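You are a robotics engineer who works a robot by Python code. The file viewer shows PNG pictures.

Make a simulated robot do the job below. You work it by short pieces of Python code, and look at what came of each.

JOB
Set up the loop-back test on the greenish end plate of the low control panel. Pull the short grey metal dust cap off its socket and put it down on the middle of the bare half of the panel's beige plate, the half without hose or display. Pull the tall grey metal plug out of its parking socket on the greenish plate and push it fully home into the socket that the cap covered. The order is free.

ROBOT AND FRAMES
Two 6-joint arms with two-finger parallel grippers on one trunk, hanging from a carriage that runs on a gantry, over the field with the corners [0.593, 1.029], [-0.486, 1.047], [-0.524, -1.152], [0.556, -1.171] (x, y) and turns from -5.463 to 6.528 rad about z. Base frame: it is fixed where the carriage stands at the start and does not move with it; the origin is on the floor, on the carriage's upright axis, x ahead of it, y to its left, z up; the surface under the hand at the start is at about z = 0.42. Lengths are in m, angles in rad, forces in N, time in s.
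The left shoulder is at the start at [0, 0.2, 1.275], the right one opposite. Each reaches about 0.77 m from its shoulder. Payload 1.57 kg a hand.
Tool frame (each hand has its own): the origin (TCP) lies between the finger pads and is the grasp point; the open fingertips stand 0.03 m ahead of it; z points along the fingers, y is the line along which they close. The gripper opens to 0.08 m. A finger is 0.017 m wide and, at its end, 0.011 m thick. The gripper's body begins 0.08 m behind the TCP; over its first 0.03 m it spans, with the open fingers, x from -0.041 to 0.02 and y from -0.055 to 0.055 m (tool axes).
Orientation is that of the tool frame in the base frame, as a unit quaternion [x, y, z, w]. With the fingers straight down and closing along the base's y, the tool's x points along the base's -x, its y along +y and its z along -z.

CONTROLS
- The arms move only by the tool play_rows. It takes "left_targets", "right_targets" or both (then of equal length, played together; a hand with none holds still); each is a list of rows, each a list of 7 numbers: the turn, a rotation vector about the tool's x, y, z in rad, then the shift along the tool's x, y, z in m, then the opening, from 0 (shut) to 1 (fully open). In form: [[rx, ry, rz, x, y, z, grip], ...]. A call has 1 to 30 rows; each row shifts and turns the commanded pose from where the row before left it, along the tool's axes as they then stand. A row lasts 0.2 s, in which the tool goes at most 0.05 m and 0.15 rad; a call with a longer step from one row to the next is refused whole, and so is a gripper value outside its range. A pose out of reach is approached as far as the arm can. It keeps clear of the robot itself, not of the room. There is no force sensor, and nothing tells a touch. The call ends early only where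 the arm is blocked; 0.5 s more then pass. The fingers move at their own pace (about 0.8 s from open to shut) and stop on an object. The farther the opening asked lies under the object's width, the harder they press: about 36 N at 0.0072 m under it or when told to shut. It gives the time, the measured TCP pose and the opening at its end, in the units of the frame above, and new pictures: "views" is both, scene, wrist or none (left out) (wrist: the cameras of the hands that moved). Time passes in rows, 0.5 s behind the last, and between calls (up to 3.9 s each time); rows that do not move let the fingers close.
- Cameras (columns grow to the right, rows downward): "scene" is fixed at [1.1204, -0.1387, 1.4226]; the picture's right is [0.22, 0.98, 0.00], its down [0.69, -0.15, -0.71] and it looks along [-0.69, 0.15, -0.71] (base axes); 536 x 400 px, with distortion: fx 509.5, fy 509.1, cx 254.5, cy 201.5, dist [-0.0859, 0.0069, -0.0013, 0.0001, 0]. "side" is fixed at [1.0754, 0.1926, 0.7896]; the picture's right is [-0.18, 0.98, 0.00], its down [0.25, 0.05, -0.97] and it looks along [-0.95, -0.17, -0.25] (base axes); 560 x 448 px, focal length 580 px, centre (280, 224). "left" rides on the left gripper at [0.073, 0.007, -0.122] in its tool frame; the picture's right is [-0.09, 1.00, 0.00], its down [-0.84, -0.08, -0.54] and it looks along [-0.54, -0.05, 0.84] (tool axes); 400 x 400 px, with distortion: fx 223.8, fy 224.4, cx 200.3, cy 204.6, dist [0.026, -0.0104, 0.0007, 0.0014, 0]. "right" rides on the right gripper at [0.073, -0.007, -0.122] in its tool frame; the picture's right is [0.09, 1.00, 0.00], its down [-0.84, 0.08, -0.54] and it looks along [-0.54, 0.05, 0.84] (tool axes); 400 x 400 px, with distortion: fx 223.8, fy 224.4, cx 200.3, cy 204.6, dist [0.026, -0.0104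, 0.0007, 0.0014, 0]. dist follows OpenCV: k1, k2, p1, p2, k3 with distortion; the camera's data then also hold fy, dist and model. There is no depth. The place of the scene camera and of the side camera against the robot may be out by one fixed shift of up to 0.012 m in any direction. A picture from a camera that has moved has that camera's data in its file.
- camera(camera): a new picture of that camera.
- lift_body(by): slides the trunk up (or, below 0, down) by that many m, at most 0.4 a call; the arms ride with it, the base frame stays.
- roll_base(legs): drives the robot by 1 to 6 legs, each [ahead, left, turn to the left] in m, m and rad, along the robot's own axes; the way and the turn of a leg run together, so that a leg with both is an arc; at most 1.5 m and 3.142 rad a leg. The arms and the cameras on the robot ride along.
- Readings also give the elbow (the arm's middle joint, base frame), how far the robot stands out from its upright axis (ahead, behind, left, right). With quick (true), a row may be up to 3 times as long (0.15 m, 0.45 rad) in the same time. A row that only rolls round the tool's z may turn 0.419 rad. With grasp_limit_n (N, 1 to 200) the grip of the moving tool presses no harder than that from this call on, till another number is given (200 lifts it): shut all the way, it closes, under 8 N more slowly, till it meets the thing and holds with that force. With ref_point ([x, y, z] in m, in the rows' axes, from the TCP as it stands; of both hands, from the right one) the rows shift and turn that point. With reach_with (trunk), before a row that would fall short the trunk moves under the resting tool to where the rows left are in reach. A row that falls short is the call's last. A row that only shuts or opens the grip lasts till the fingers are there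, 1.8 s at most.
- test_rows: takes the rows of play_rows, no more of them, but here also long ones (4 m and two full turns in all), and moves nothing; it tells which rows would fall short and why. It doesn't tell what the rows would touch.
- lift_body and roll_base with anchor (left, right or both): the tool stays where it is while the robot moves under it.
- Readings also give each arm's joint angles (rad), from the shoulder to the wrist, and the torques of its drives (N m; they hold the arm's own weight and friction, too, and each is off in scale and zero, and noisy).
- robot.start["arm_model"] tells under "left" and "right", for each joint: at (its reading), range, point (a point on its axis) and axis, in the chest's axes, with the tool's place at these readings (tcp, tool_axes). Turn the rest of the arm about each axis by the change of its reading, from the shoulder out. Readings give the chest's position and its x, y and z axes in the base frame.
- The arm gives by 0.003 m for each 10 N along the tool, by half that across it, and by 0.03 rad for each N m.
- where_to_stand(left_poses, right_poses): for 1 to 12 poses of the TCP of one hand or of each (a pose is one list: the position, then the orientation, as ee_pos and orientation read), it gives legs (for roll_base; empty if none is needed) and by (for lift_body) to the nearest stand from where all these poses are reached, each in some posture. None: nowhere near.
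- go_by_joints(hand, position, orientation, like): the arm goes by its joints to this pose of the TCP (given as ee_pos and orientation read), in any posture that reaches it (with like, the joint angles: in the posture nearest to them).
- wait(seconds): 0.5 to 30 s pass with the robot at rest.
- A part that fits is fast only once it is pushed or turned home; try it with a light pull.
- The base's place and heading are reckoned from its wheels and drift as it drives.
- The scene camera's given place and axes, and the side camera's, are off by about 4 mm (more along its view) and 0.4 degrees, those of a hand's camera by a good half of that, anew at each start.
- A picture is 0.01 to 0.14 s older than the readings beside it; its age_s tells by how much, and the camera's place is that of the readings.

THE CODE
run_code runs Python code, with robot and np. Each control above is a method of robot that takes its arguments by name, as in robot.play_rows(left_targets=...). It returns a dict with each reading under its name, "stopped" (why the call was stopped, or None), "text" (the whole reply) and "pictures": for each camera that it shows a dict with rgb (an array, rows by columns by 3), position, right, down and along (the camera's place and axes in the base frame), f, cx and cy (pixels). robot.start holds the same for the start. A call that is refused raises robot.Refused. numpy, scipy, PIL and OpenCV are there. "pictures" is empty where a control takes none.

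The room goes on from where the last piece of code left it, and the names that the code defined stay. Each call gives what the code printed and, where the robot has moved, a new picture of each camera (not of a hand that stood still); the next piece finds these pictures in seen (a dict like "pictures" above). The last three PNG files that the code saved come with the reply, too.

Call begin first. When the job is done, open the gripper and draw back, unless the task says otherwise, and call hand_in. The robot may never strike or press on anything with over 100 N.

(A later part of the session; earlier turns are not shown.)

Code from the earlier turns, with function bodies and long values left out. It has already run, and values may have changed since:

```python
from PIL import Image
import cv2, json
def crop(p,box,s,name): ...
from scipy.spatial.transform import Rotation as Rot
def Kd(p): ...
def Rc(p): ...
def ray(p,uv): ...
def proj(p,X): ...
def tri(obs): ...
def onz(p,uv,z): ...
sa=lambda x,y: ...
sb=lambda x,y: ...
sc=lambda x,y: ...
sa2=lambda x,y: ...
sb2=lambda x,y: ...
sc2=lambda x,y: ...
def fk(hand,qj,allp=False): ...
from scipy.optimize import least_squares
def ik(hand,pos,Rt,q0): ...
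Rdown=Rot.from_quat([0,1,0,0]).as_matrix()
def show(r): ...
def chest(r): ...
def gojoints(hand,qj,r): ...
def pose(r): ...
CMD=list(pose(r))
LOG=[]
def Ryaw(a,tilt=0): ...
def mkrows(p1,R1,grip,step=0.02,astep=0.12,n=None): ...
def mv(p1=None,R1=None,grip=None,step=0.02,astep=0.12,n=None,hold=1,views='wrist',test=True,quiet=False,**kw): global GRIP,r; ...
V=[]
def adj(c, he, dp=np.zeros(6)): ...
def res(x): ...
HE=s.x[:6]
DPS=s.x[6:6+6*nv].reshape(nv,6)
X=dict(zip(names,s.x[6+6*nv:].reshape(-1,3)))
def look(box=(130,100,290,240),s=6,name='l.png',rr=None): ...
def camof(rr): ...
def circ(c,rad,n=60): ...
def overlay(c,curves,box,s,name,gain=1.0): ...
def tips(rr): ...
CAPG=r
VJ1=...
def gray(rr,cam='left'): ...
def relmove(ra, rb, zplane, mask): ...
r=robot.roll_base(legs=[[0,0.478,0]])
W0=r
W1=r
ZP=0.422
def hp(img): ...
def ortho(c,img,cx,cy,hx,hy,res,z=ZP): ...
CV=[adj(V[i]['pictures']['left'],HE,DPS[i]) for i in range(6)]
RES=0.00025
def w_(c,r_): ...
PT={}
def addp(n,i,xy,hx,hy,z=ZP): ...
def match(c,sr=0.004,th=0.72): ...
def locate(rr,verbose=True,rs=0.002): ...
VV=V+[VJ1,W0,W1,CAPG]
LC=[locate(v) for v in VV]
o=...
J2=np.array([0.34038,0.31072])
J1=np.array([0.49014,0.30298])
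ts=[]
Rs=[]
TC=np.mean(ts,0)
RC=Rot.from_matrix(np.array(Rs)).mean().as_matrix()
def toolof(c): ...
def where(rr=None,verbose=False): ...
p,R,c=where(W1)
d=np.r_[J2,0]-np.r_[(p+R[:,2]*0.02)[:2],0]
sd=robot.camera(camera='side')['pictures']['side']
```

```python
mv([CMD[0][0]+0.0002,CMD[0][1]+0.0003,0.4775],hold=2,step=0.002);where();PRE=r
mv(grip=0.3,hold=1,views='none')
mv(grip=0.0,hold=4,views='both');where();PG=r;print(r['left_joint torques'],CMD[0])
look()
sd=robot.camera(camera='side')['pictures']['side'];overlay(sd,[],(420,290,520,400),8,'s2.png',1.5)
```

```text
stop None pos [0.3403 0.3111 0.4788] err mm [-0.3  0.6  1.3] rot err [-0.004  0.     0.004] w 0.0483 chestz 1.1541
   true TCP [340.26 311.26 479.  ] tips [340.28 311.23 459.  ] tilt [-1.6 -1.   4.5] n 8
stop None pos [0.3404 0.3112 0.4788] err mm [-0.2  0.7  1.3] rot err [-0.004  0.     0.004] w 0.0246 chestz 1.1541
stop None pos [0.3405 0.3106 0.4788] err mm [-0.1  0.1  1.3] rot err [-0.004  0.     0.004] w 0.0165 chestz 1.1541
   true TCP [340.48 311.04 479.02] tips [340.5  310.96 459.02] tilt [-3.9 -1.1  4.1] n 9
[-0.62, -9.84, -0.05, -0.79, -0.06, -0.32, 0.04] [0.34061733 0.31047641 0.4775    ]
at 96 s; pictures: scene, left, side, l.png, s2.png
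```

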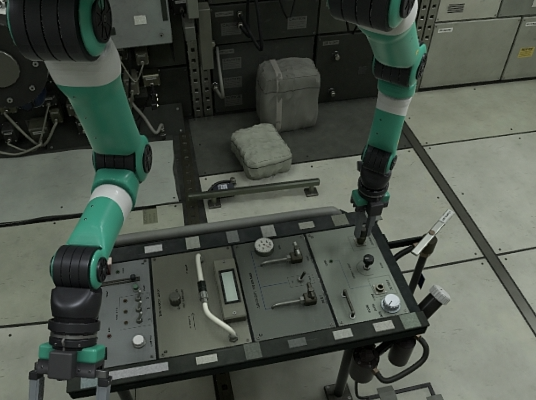

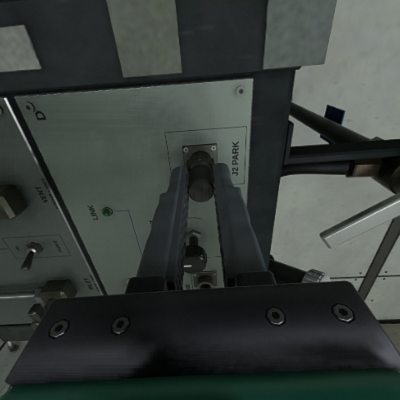

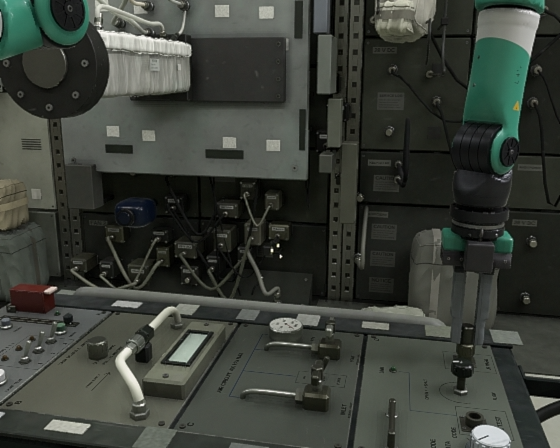

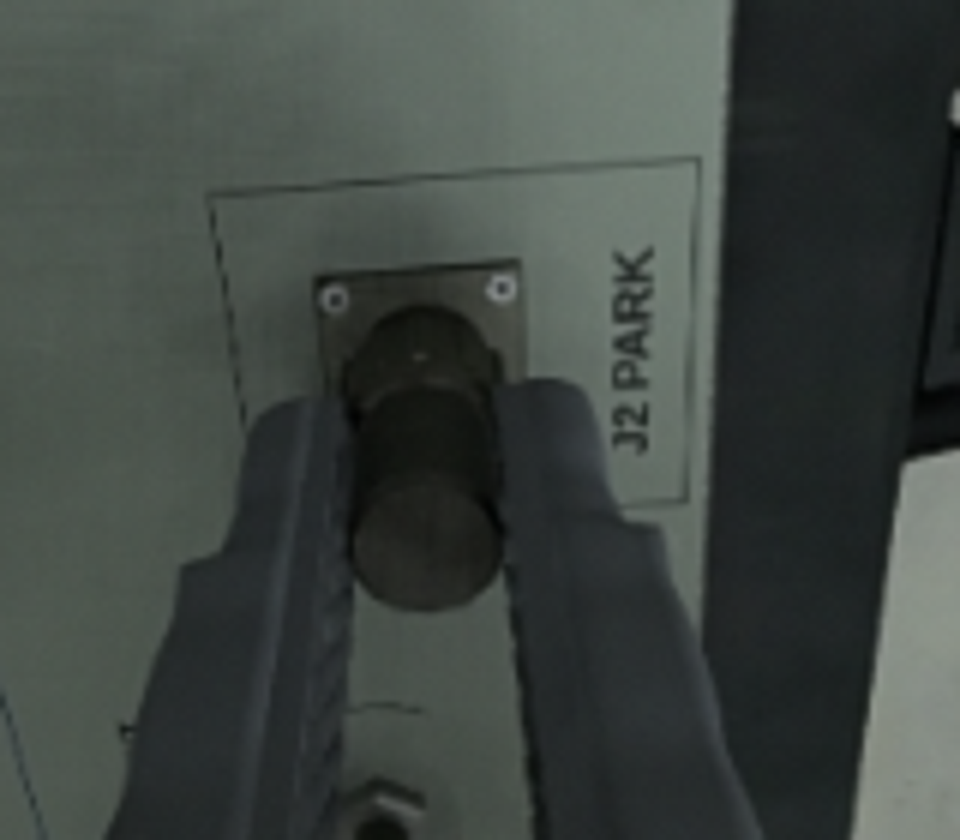

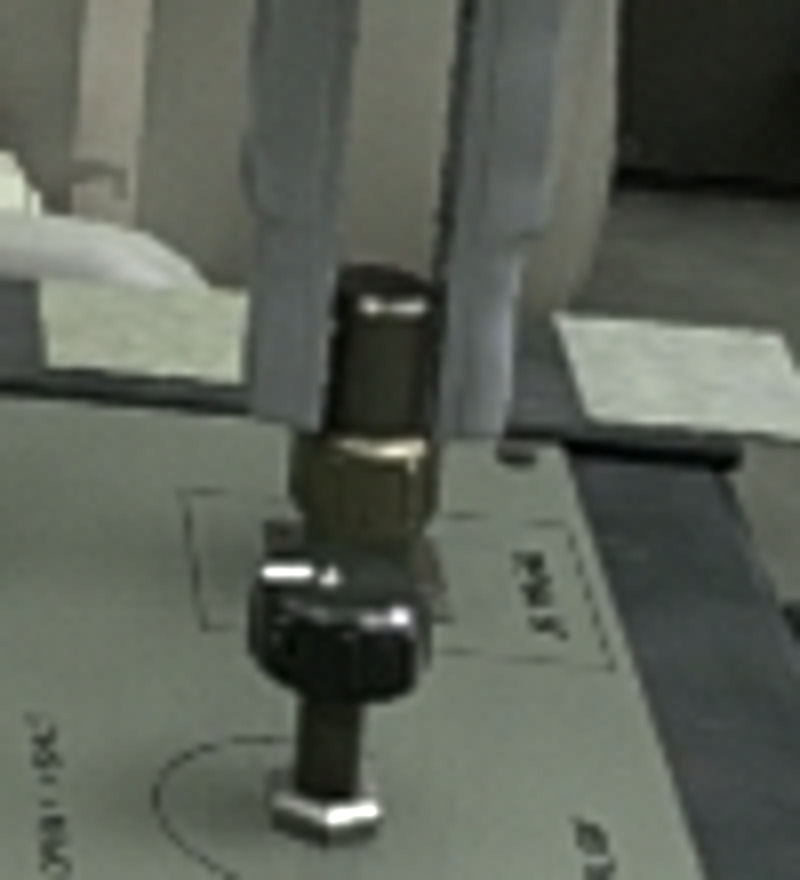

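```python
pG,RG,cG=where(PG)
TIPc=Rc(cG)@(np.r_[J2,0.425]-cG['position'])
def tip(rr=None):
    rr=rr or r
    c,m=locate(rr,False);t=c['position']+Rc(c).T@TIPc;p,R=toolof(c)
    print('   tip',(t*1e3).round(2),'dJ2',((t[:2]-J2)*1e3).round(2),'dJ1',((t[:2]-J1)*1e3).round(2),'tilt',(Rot.from_matrix(R@RG.T).as_rotvec()*1e3).round(1),'n',len(m),'tq',rr['left_joint torques']);return t
x0,y0=CMD[0][:2]
for z in (0.481,0.484,0.487,0.490):
    mv([x0,y0,z],hold=1,step=0.0015);tip()
    if abs(r['left_width']-0.0165)>0.0006: break
look()
sd=robot.camera(camera='side')['pictures']['side'];overlay(sd,[],(420,290,520,400),8,'s2.png',1.5)
```

```text
true TCP [340.48 311.04 479.02] tips [340.5  310.96 459.02] tilt [-3.9 -1.1  4.1] n 9
stop None pos [0.3396 0.3107 0.4828] err mm [-1.   0.2  1.8] rot err [-0.002  0.     0.004] w 0.0165 chestz 1.1541
   tip [340.06 310.79 429.02] dJ2 [-0.32  0.07] dJ1 [-150.08    7.81] tilt [2.  1.6 0.5] n 9 tq [-0.39, -9.16, 0.12, -0.31, -0.02, 0.02, 0.06]
stop None pos [0.3425 0.311  0.4856] err mm [1.9 0.5 1.6] rot err [-0.004  0.     0.004] w 0.0165 chestz 1.1541
   tip [340.4  310.53 430.4 ] dJ2 [ 0.02 -0.19] dJ1 [-149.74    7.55] tilt [ 0.2  1.5 -0.1] n 8 tq [-0.3, -9.7, -0.02, 0.0, -0.01, -0.11, 0.03]
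stop None pos [0.3412 0.3118 0.4873] err mm [0.6 1.3 0.3] rot err [-0.004  0.     0.004] w 0.0165 chestz 1.1541
   tip [340.25 310.23 434.23] dJ2 [-0.13 -0.49] dJ1 [-149.89    7.25] tilt [ 1.1  2.3 -0.7] n 8 tq [-0.03, -8.89, -0.01, -0.33, -0.03, 0.01, 0.01]
stop None pos [0.342  0.3113 0.4904] err mm [1.4 0.8 0.4] rot err [-0.002  0.     0.004] w 0.0165 chestz 1.1541
   tip [340.04 310.19 436.89] dJ2 [-0.34 -0.53] dJ1 [-150.1     7.21] tilt [2.2 0.3 1. ] n 9 tq [-0.3, -9.91, -0.04, -0.03, 0.02, 0.05, 0.03]
at 100 s; pictures: scene, left, side, l.png, s2.png
```

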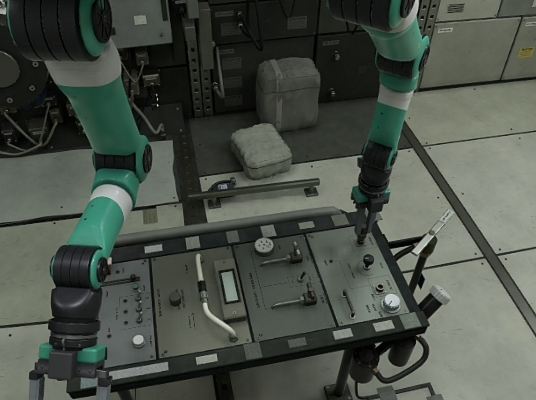

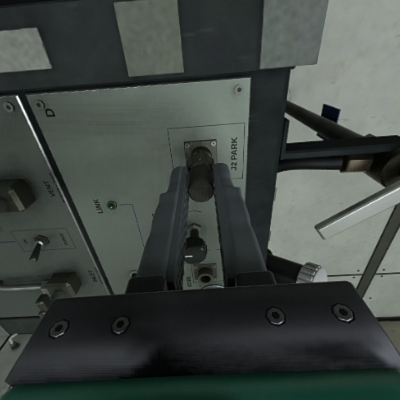

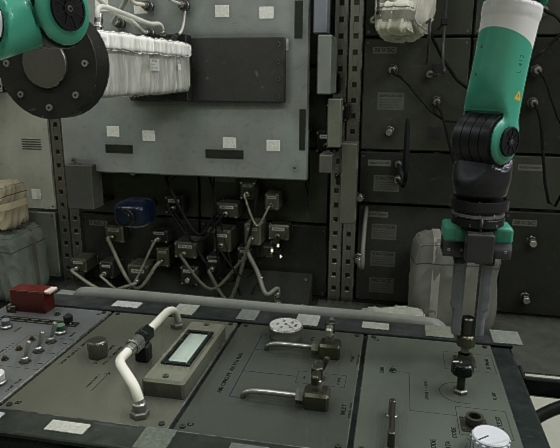

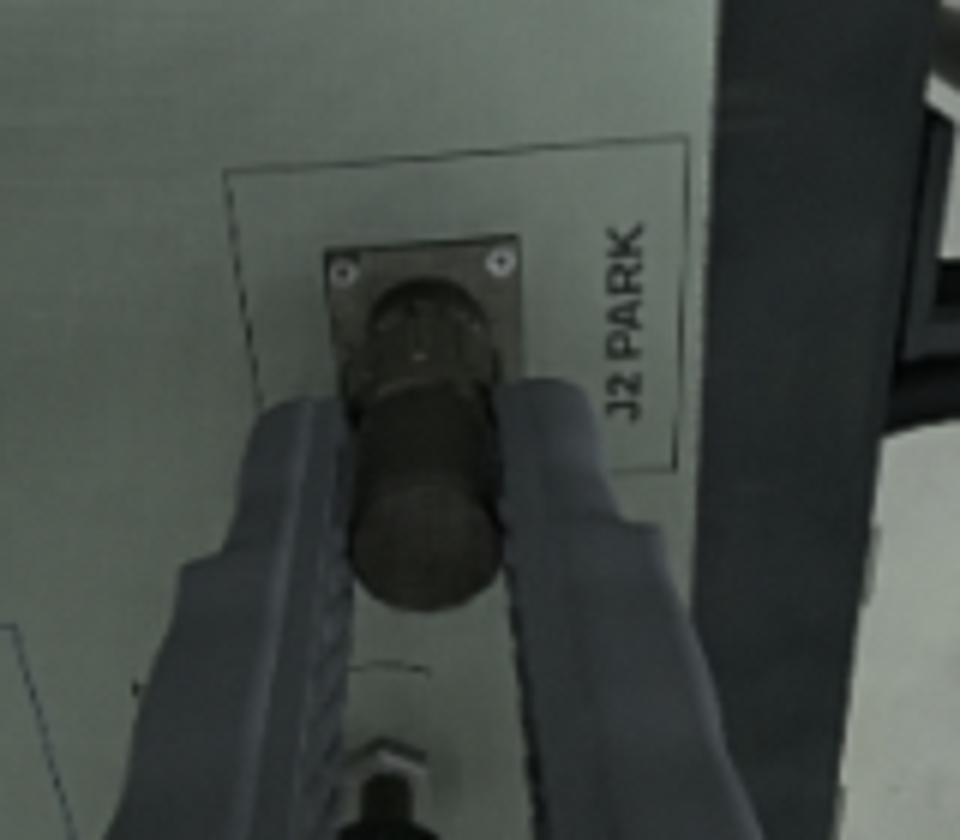

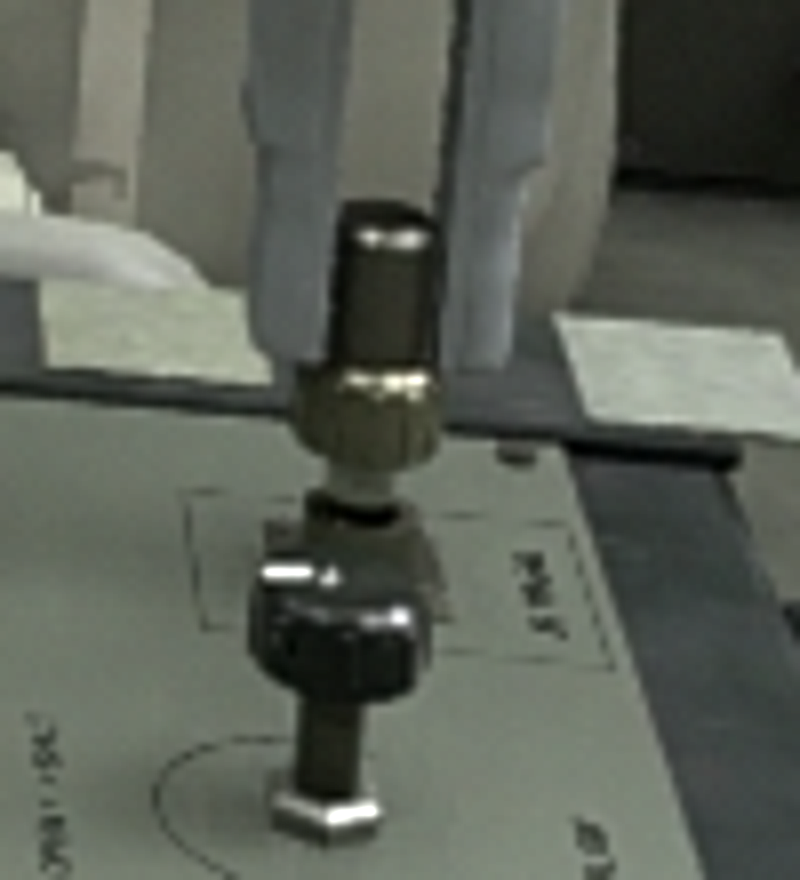

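```python
def ok(): 
    assert abs(r['left_width']-0.0165)<0.0006, r['left_width']
mv([x0,y0,0.496],hold=2,step=0.002);tip();ok()
for i in range(2):
    r=robot.wait(seconds=1.0);ok()
mv([x0,y0,0.51],hold=1,step=0.004,views='none');ok()
mv([x0,y0,0.532],hold=1,step=0.006);ok()
sd=robot.camera(camera='side')['pictures']['side'];overlay(sd,[],(420,260,520,400),7,'s1.png',1.5)
xj,yj=x0+J1[0]-J2[0],y0+J1[1]-J2[1]
mv([xj,yj,0.532],hold=1,step=0.012);ok();tip()
mv([xj,yj,0.500],hold=3,step=0.006,views='both');ok();t=tip()
look()
sd=robot.camera(camera='side')['pictures']['side'];overlay(sd,[],(430,338,530,448),8,'s2.png',1.5)
```

```text
stop None pos [0.3413 0.3113 0.4972] err mm [0.7 0.8 1.2] rot err [-0.002  0.     0.004] w 0.0165 chestz 1.1541
   tip [339.36 310.38 443.12] dJ2 [-1.02 -0.34] dJ1 [-150.78    7.4 ] tilt [ 0.9  1.8 -0.5] n 10 tq [-0.43, -9.8, 0.05, -0.08, 0.0, 0.02, 0.02]
stop None pos [0.3411 0.3105 0.5104] err mm [0.5 0.  0.4] rot err [-0.002  0.002  0.004] w 0.0165 chestz 1.1541
stop None pos [0.3408 0.3117 0.535 ] err mm [0.2 1.2 3. ] rot err [-0.002  0.     0.004] w 0.0165 chestz 1.1541
stop None pos [0.4872 0.303  0.5329] err mm [-3.2  0.3  0.9] rot err [-0.004  0.     0.004] w 0.0165 chestz 1.1541
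   tip [487.47 302.18 478.62] dJ2 [147.09  -8.54] dJ1 [-2.67 -0.8 ] tilt [-0.6  3.2  1.1] n 14 tq [-0.42, -8.32, 0.27, 1.0, -0.1, 0.01, 0.07]
stop None pos [0.4903 0.3034 0.5017] err mm [-0.1  0.7  1.7] rot err [-0.004  0.     0.004] w 0.0165 chestz 1.1541
   tip [489.45 302.08 447.96] dJ2 [149.07  -8.64] dJ1 [-0.69 -0.9 ] tilt [ 0.9  2.5 -0.4] n 12 tq [-0.49, -7.81, 0.03, 0.93, 0.02, -0.07, 0.05]
at 111 s; pictures: scene, left, side, s1.png, l.png, s2.png
```

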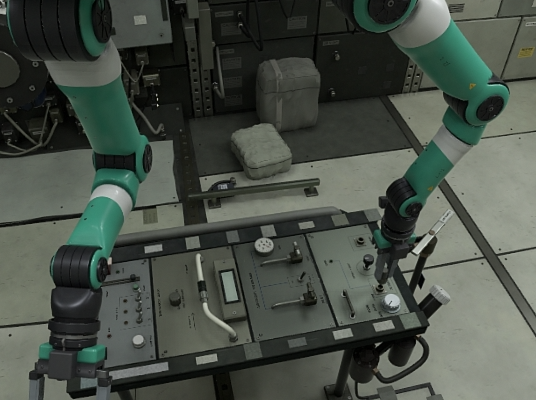

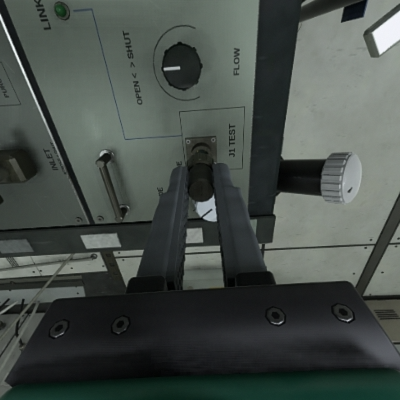

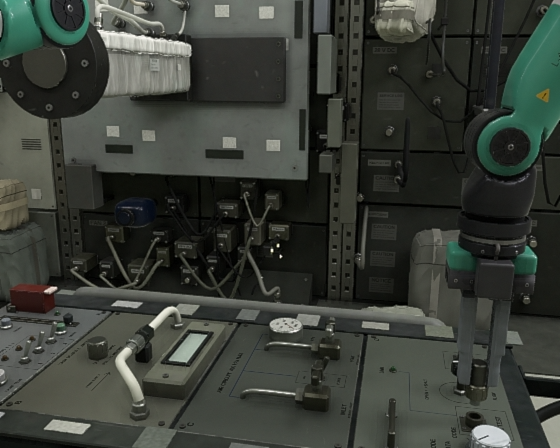

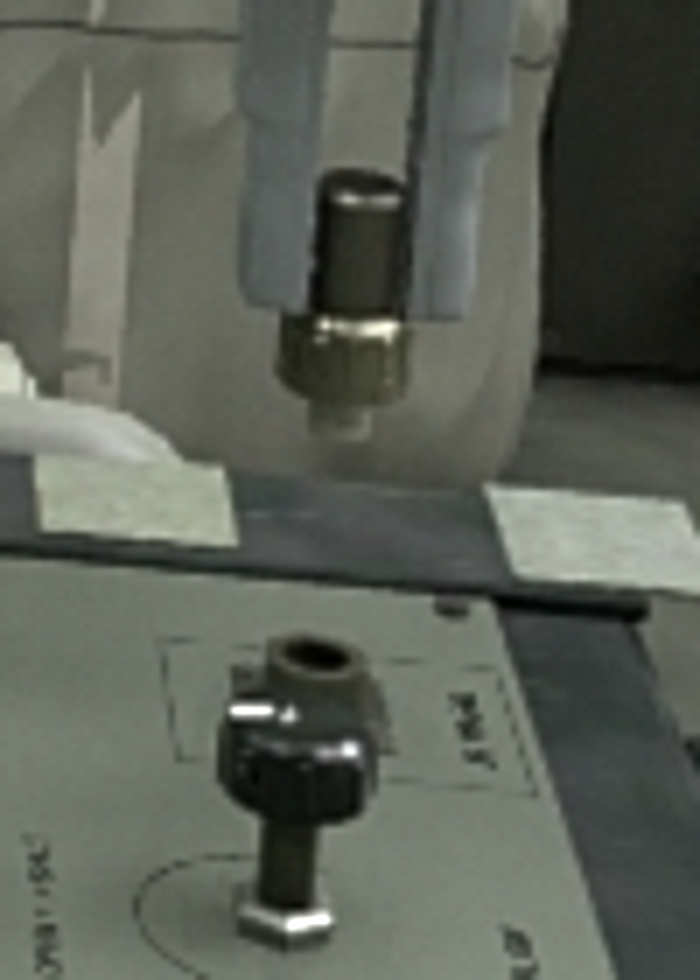

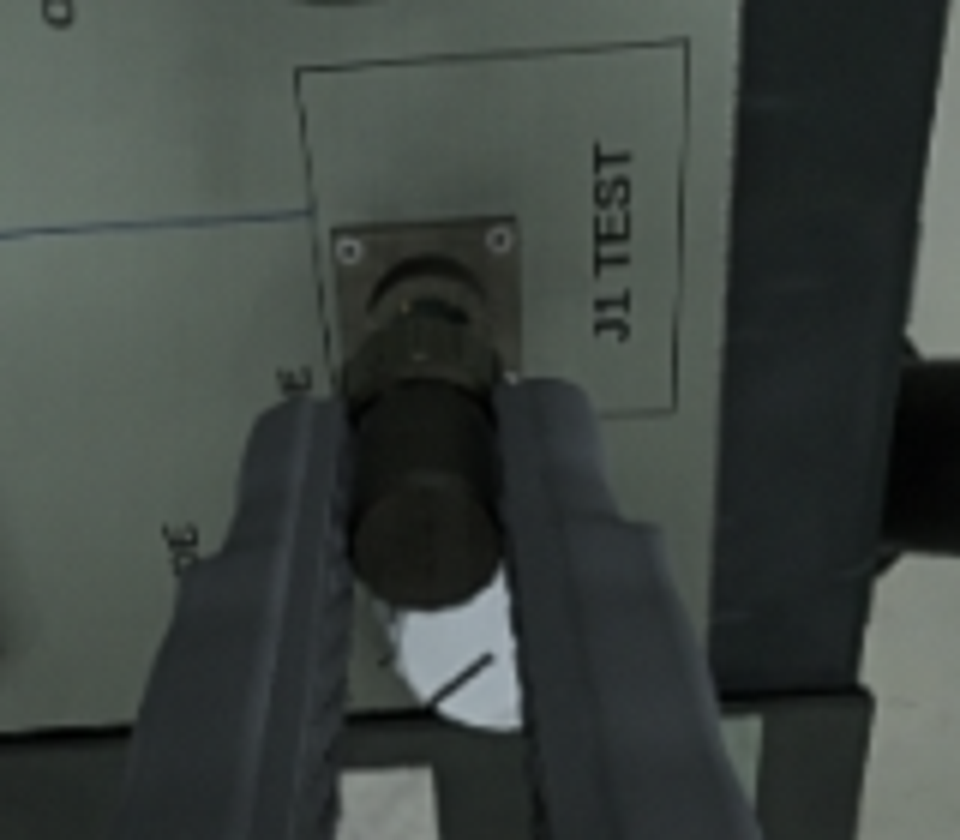

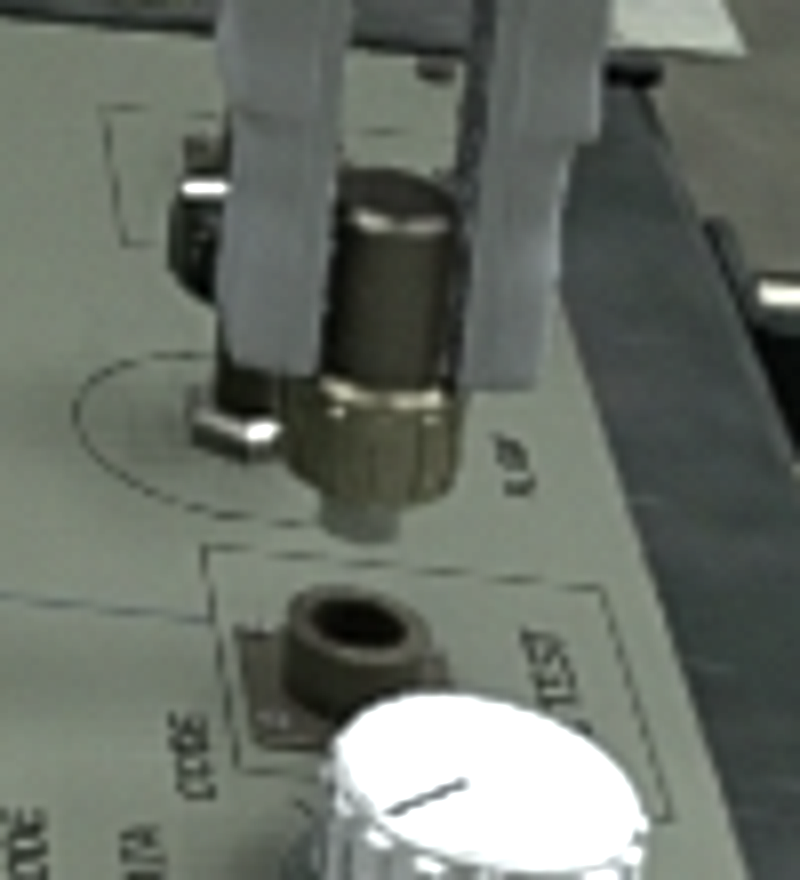

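```python
def corr(t,z,g=0.8,**kw):
    d=(J1-t[:2])*g
    mv([CMD[0][0]+d[0],CMD[0][1]+d[1],z],**kw);ok();return tip()
t=corr(t,0.494,1.0,hold=2,step=0.002)
t=corr(t,0.490,hold=2,step=0.002,views='both')
look()
sd=robot.camera(camera='side')['pictures']['side'];overlay(sd,[],(430,338,530,448),8,'s2.png',1.5)
```

```text
stop None pos [0.492  0.3034 0.4962] err mm [ 0.9 -0.2  2.2] rot err [-0.002  0.     0.004] w 0.0165 chestz 1.1541
   tip [490.67 303.04 442.16] dJ2 [150.29  -7.68] dJ1 [0.53 0.06] tilt [ 1.2  2.  -0.9] n 12 tq [-0.1, -7.55, 0.02, 0.74, -0.04, -0.03, 0.05]
stop None pos [0.4909 0.3052 0.4908] err mm [0.3 1.6 0.8] rot err [-0.004  0.     0.004] w 0.0165 chestz 1.1541
   tip [489.7  303.27 437.8 ] dJ2 [149.32  -7.45] dJ1 [-0.44  0.29] tilt [ 0.3  2.3 -0.5] n 12 tq [-0.54, -7.73, 0.12, 0.66, 0.01, -0.03, 0.04]
at 113 s; pictures: scene, left, side, l.png, s2.png
```

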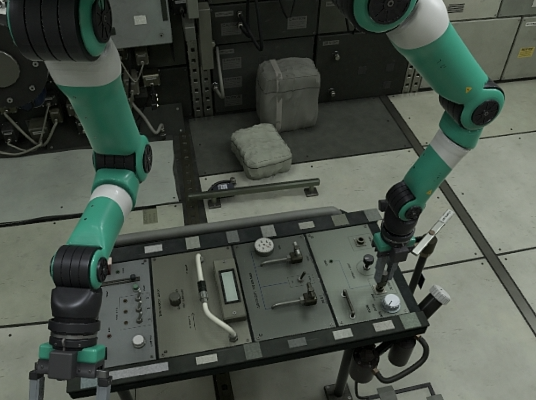

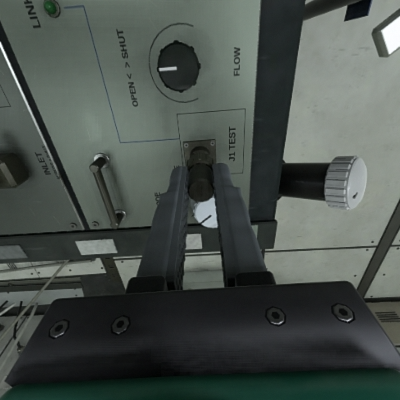

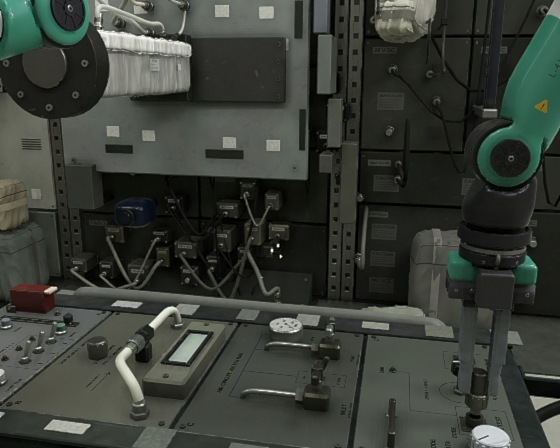

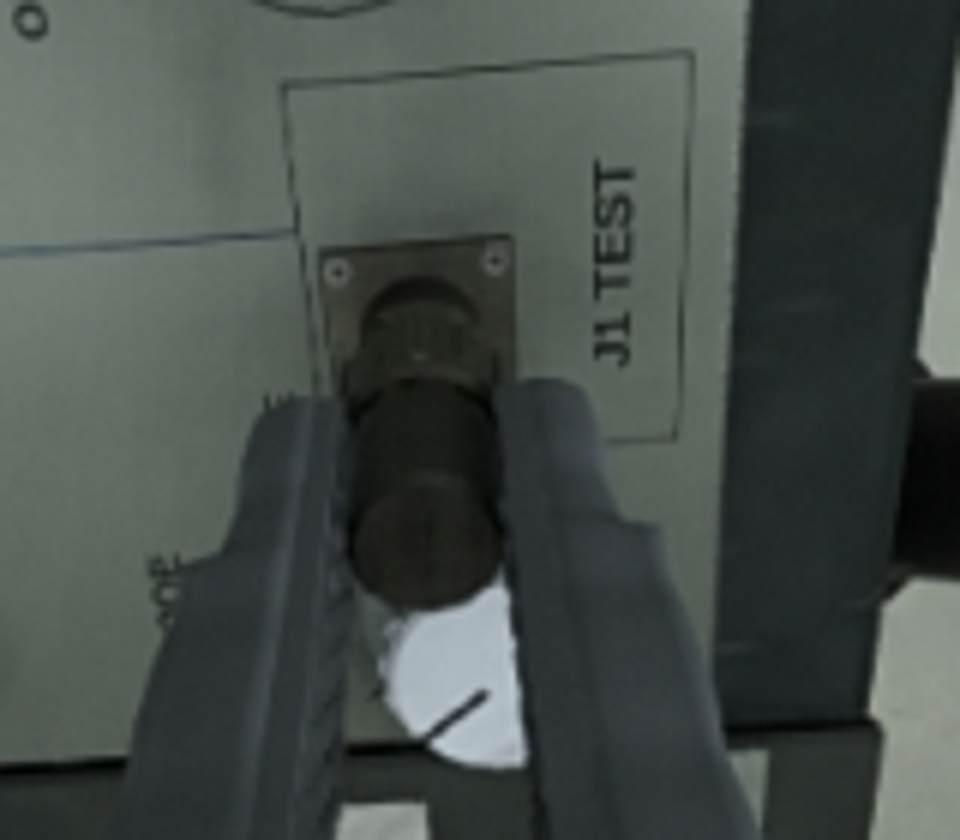

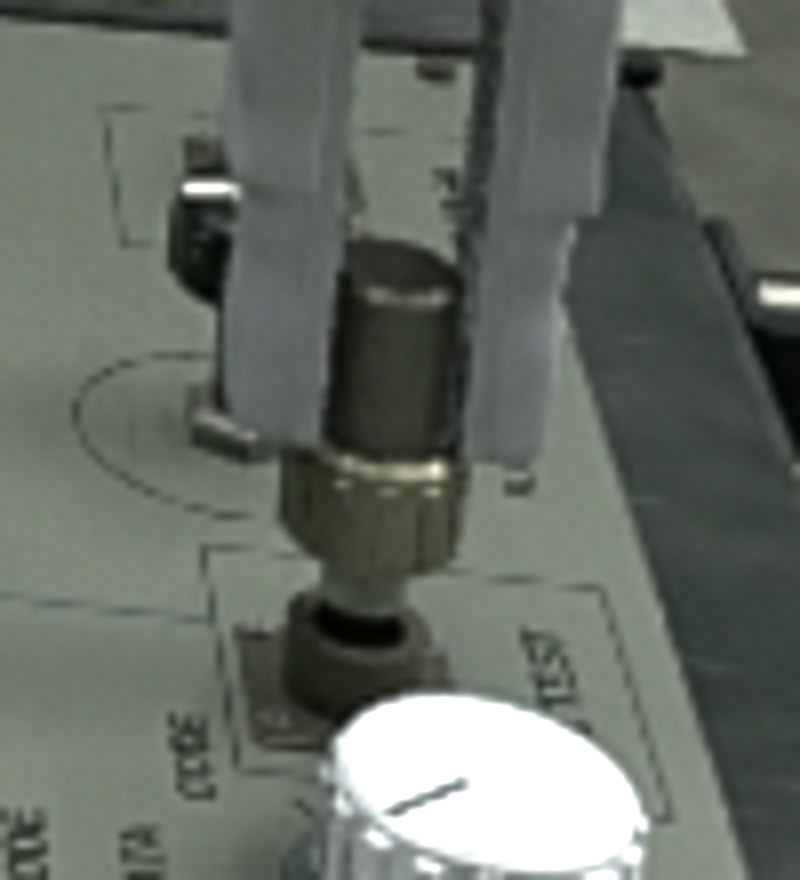

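```python
t=corr(t,0.4875,0.6,hold=2,step=0.0015)
for z in (0.485,0.482,0.479):
    lag=t[2]-(CMD[0][2]-0.0525);print('lag mm',round(lag*1e3,2))
    if lag>0.002: break
    t=corr(t,z,0.3,hold=2,step=0.0015)
print('lag mm',round((t[2]-(CMD[0][2]-0.0525))*1e3,2))
look()
sd=robot.camera(camera='side')['pictures']['side'];overlay(sd,[],(430,338,530,448),8,'s2.png',1.5)
```

```text
stop None pos [0.4907 0.3043 0.4885] err mm [-0.2  0.9  1. ] rot err [-0.002  0.     0.004] w 0.0165 chestz 1.1541
   tip [489.68 303.68 434.86] dJ2 [149.3   -7.04] dJ1 [-0.46  0.7 ] tilt [ 2.6  2.2 -0.8] n 12 tq [-0.38, -7.32, 0.13, 0.6, 0.01, 0.03, 0.03]
lag mm -0.14
stop None pos [0.4913 0.3044 0.487 ] err mm [0.3 1.2 2. ] rot err [-0.002  0.     0.004] w 0.0165 chestz 1.1541
   tip [489.69 303.77 432.55] dJ2 [149.31  -6.95] dJ1 [-0.45  0.79] tilt [ 1.9  1.4 -1. ] n 11 tq [-0.41, -7.5, -0.03, 0.64, 0.0, -0.06, 0.05]
lag mm 0.05
stop None pos [0.4916 0.3033 0.4834] err mm [0.4 0.3 1.4] rot err [-0.004  0.     0.004] w 0.0165 chestz 1.1541
   tip [490.45 302.39 429.02] dJ2 [150.07  -8.33] dJ1 [ 0.31 -0.59] tilt [ 0.1  2.8 -1.1] n 11 tq [-0.44, -7.35, -0.01, 0.66, 0.02, -0.07, 0.05]
lag mm -0.48
stop None pos [0.4924 0.3042 0.4809] err mm [1.3 1.1 1.9] rot err [-0.004  0.     0.004] w 0.0165 chestz 1.1541
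   tip [490.44 302.83 426.67] dJ2 [150.06  -7.89] dJ1 [ 0.3  -0.15] tilt [ 1.2  1.1 -0.3] n 11 tq [-0.01, -7.18, -0.11, 0.57, -0.02, -0.13, 0.01]
lag mm 0.17
at 117 s; pictures: scene, left, side, l.png, s2.png
```

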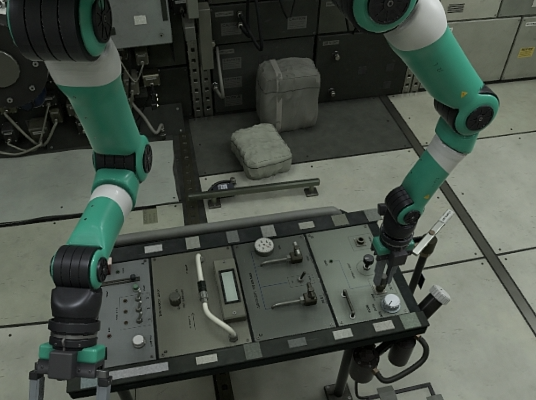

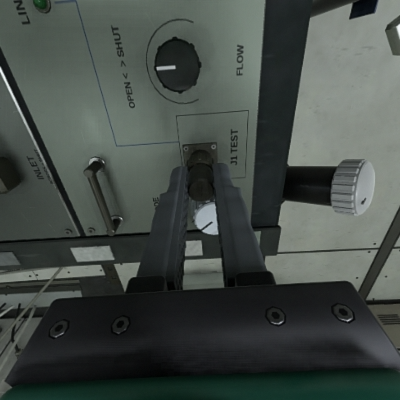

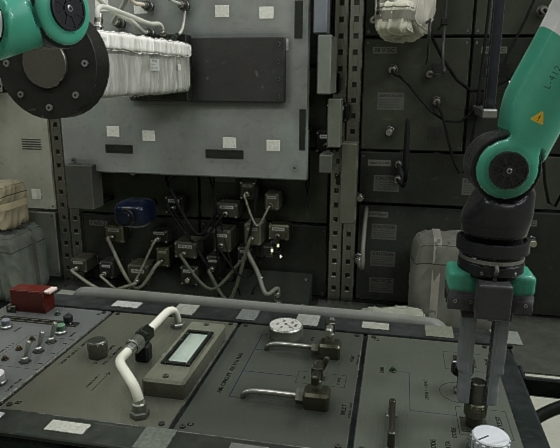

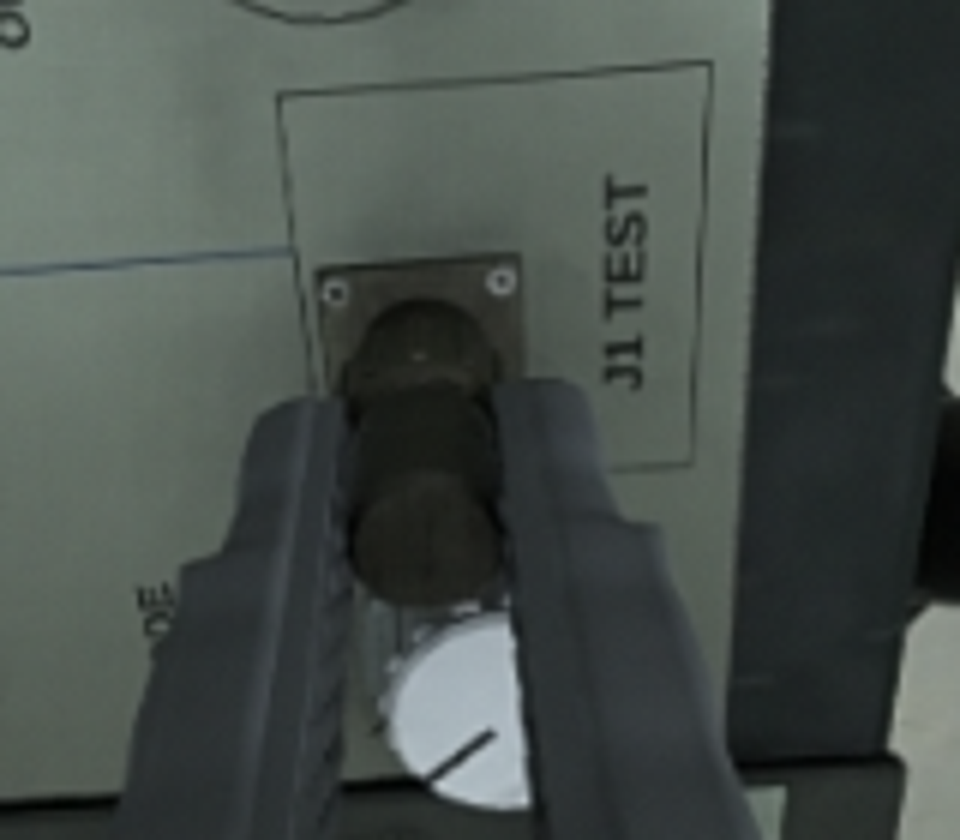

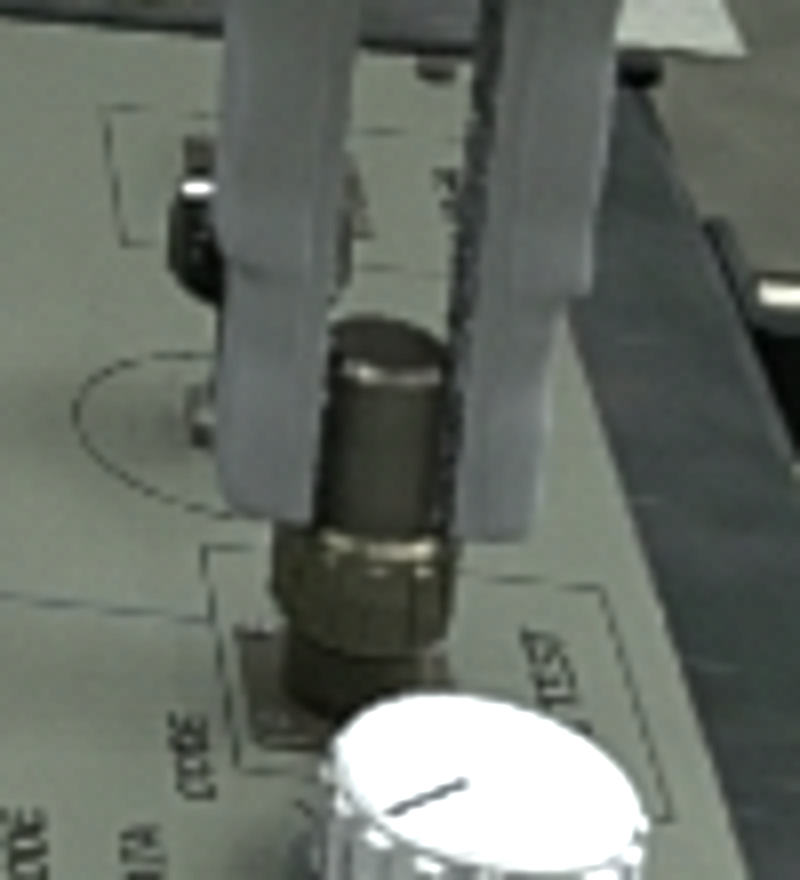

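```python
for z in (0.4765,0.474,0.4715):
    t=corr(t,z,0.0,hold=2,step=0.0013)
    print('lag mm',round((t[2]-(CMD[0][2]-0.0525))*1e3,2))
look((0,0,290,240),4)
sd=robot.camera(camera='side')['pictures']['side'];overlay(sd,[],(380,338,530,448),7,'s2.png',1.5)
```

```text
stop None pos [0.4907 0.3049 0.4782] err mm [-0.4  1.8  1.7] rot err [-0.002  0.     0.004] w 0.0165 chestz 1.1542
   tip [490.37 303.41 424.63] dJ2 [149.99  -7.31] dJ1 [0.23 0.43] tilt [ 2.2 -0.1 -0.1] n 11 tq [-0.97, -7.3, 0.07, -0.32, 0.07, -0.26, 0.02]
lag mm 0.63
stop None pos [0.4905 0.3045 0.4784] err mm [-0.6  1.4  4.4] rot err [-0.002  0.     0.004] w 0.0165 chestz 1.1536
   tip [490.05 302.98 424.94] dJ2 [149.67  -7.74] dJ1 [-0.09 -0.  ] tilt [ 2.6  0.3 -0.4] n 11 tq [-0.24, -6.04, -0.01, -0.28, 0.04, -0.19, 0.03]
lag mm 3.44
stop None pos [0.4905 0.3046 0.4784] err mm [-0.6  1.5  6.9] rot err [-0.002  0.     0.004] w 0.0165 chestz 1.1536
   tip [490.06 302.99 424.91] dJ2 [149.68  -7.73] dJ1 [-0.08  0.01] tilt [ 2.4  0.2 -0.4] n 11 tq [-0.2, -5.45, -0.05, -1.08, 0.06, -0.36, 0.05]
lag mm 5.91
at 120 s; pictures: scene, side, l.png, s2.png
```

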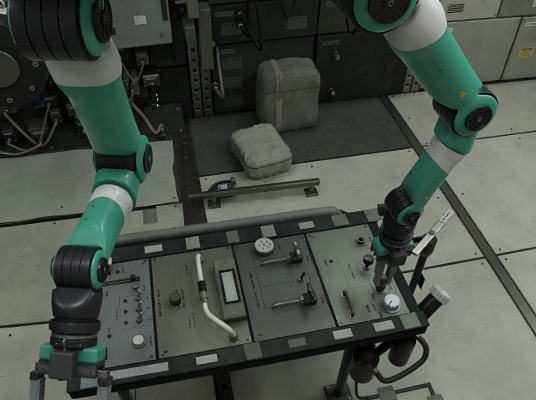

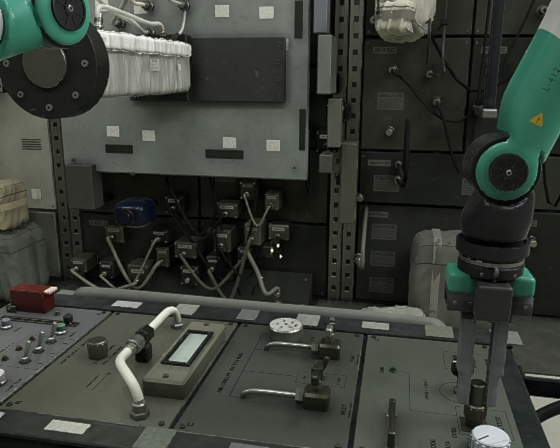

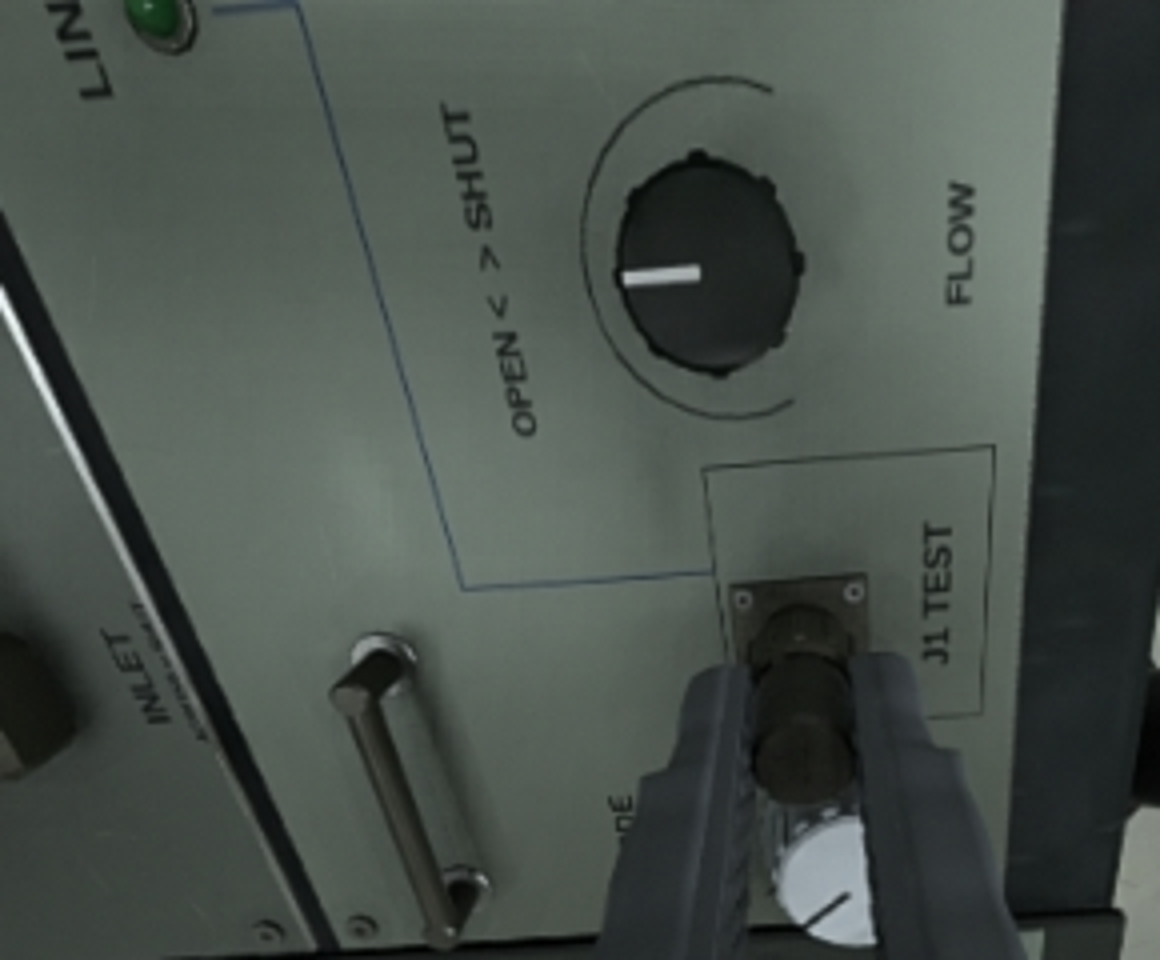

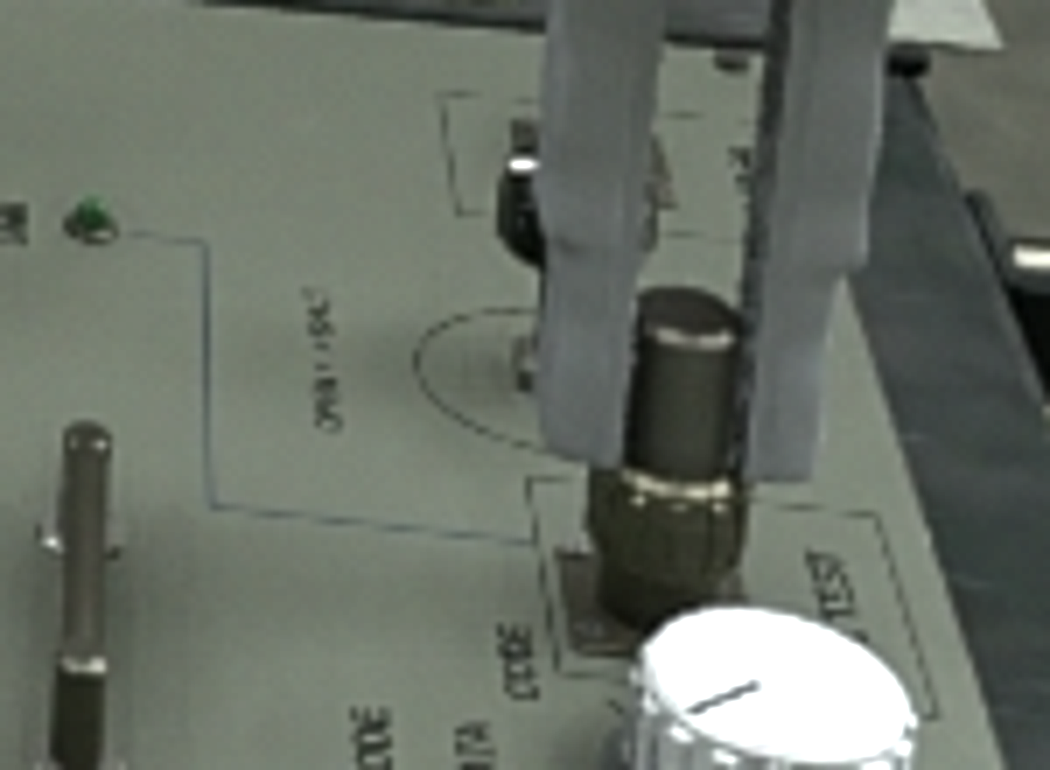

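```python
for z in (0.475,0.4772,0.4782,0.479,0.4798):
    t=corr(t,z,0.0,hold=2,step=0.0013)
    print('lag mm',round((t[2]-(CMD[0][2]-0.0525))*1e3,2))
    if t[2]>0.4256: break
sd=robot.camera(camera='side')['pictures']['side'];overlay(sd,[],(380,338,530,448),7,'s2.png',1.5)
```

```text
stop None pos [0.4906 0.3046 0.4784] err mm [-0.5  1.5  3.4] rot err [-0.002  0.     0.004] w 0.0165 chestz 1.1534
   tip [490.06 302.97 424.89] dJ2 [149.68  -7.75] dJ1 [-0.08 -0.01] tilt [ 2.1  0.6 -0.4] n 11 tq [-0.4, -6.3, 0.05, -0.8, 0.04, -0.24, 0.01]
lag mm 2.39
stop None pos [0.4906 0.3045 0.4784] err mm [-0.5  1.4  1.2] rot err [-0.002  0.     0.004] w 0.0165 chestz 1.1534
   tip [490.05 302.97 424.89] dJ2 [149.67  -7.75] dJ1 [-0.09 -0.01] tilt [ 2.4  0.7 -0.4] n 11 tq [-0.39, -7.02, 0.05, 0.03, 0.01, -0.1, 0.03]
lag mm 0.19
stop None pos [0.4906 0.3045 0.4784] err mm [-0.5  1.4  0.2] rot err [-0.002  0.     0.004] w 0.0165 chestz 1.1534
   tip [490.07 302.99 424.92] dJ2 [149.69  -7.73] dJ1 [-0.07  0.01] tilt [ 2.7  0.8 -0.4] n 11 tq [-0.43, -7.18, 0.08, 0.47, 0.0, -0.01, 0.01]
lag mm -0.78
stop None pos [0.4906 0.3045 0.4784] err mm [-0.5  1.4 -0.6] rot err [-0.002  0.     0.004] w 0.0165 chestz 1.1534
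   tip [490.06 302.98 424.9 ] dJ2 [149.68  -7.74] dJ1 [-0.08 -0.  ] tilt [ 3.   0.9 -0.4] n 11 tq [-0.37, -7.5, 0.03, 0.91, 0.01, 0.14, 0.03]
lag mm -1.6
stop None pos [0.4906 0.3045 0.4784] err mm [-0.5  1.4 -1.4] rot err [-0.002  0.     0.004] w 0.0165 chestz 1.1534
   tip [490.05 302.97 424.9 ] dJ2 [149.67  -7.75] dJ1 [-0.09 -0.01] tilt [ 3.5  1.  -0.4] n 11 tq [-0.27, -7.64, 0.15, 1.36, 0.02, 0.23, 0.04]
lag mm -2.4
at 124 s; pictures: scene, side, s2.png
```

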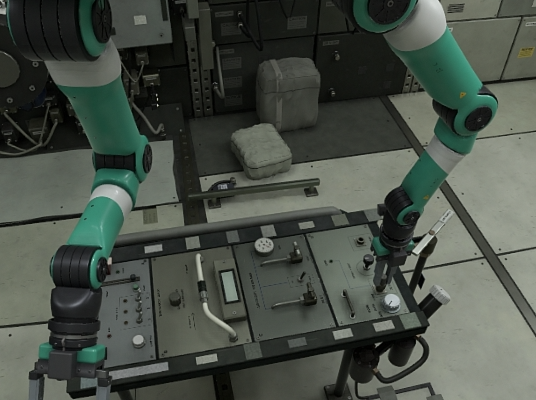

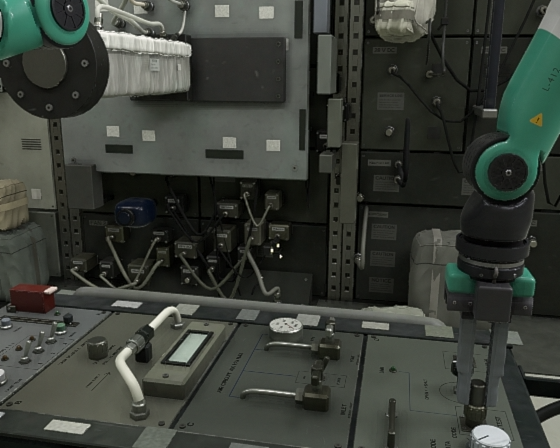

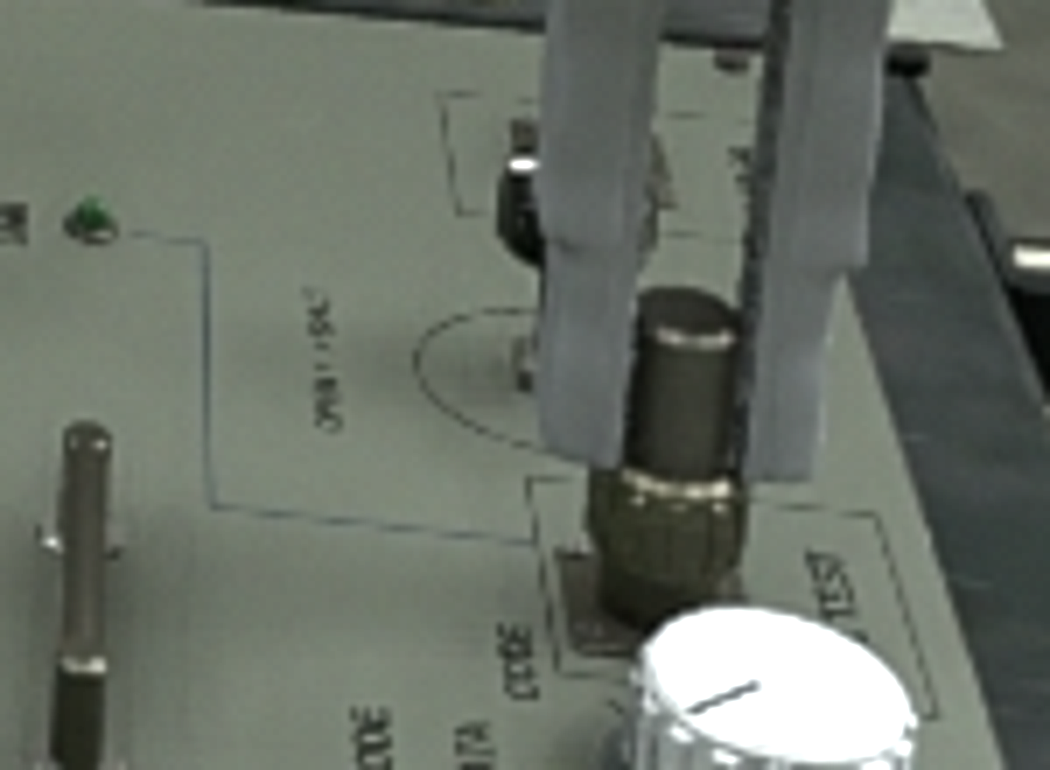

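```python
t=corr(t,0.4745,0.0,hold=2,step=0.0015)
t=corr(t,0.4768,0.0,hold=1,step=0.0015)
mv(grip=0.25,hold=2,views='none')
mv(grip=0.6,hold=2);where()
mv([CMD[0][0],CMD[0][1],0.5167],hold=2,step=0.007,views='both');p,R,c=where()
overlay(c,[(circ(np.r_[J1,X['plug'][2]],0.0085),(255,255,0))],(130,80,290,220),6,'l.png',1.6)
p_,R_,c1=where(W1)
overlay(c1,[(circ(np.r_[J2,X['plug'][2]],0.0085),(255,255,0))],(130,80,290,220),6,'l0.png',1.6)
sd=robot.camera(camera='side')['pictures']['side'];overlay(sd,[],(380,338,530,448),7,'s2.png',1.5)
```

```text
stop None pos [0.4906 0.3046 0.4784] err mm [-0.5  1.5  3.9] rot err [-0.002  0.     0.004] w 0.0165 chestz 1.1536
   tip [490.06 302.97 424.89] dJ2 [149.68  -7.75] dJ1 [-0.08 -0.01] tilt [ 2.2  0.7 -0.4] n 11 tq [-0.42, -7.02, 0.1, -0.26, 0.03, -0.18, 0.04]
stop None pos [0.4906 0.3045 0.4784] err mm [-0.5  1.4  1.6] rot err [-0.002  0.     0.004] w 0.0165 chestz 1.1533
   tip [490.06 302.98 424.92] dJ2 [149.68  -7.74] dJ1 [-0.08  0.  ] tilt [ 2.7  0.9 -0.4] n 11 tq [-0.39, -7.23, 0.06, 0.31, 0.02, 0.09, 0.01]
stop None pos [0.4906 0.3045 0.4784] err mm [-0.5  1.4  1.6] rot err [-0.002  0.     0.004] w 0.0204 chestz 1.1535
stop None pos [0.4906 0.3045 0.4784] err mm [-0.5  1.4  1.6] rot err [-0.002  0.     0.004] w 0.0486 chestz 1.1535
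   true TCP [490.17 303.17 479.  ] tips [490.18 303.14 459.  ] tilt [-1.3 -0.4  4.3] n 12
stop None pos [0.4912 0.303  0.5177] err mm [ 0.1 -0.1  1. ] rot err [-0.002  0.     0.004] w 0.0486 chestz 1.1535
   true TCP [490.41 303.15 517.73] tips [490.4  303.09 497.73] tilt [-2.7  0.7  4.7] n 13
   true TCP [340.37 311.58 516.67] tips [340.36 311.54 496.67] tilt [-1.6  0.5  4.5] n 10
at 130 s; pictures: scene, left, side, l.png, l0.png, s2.png
```

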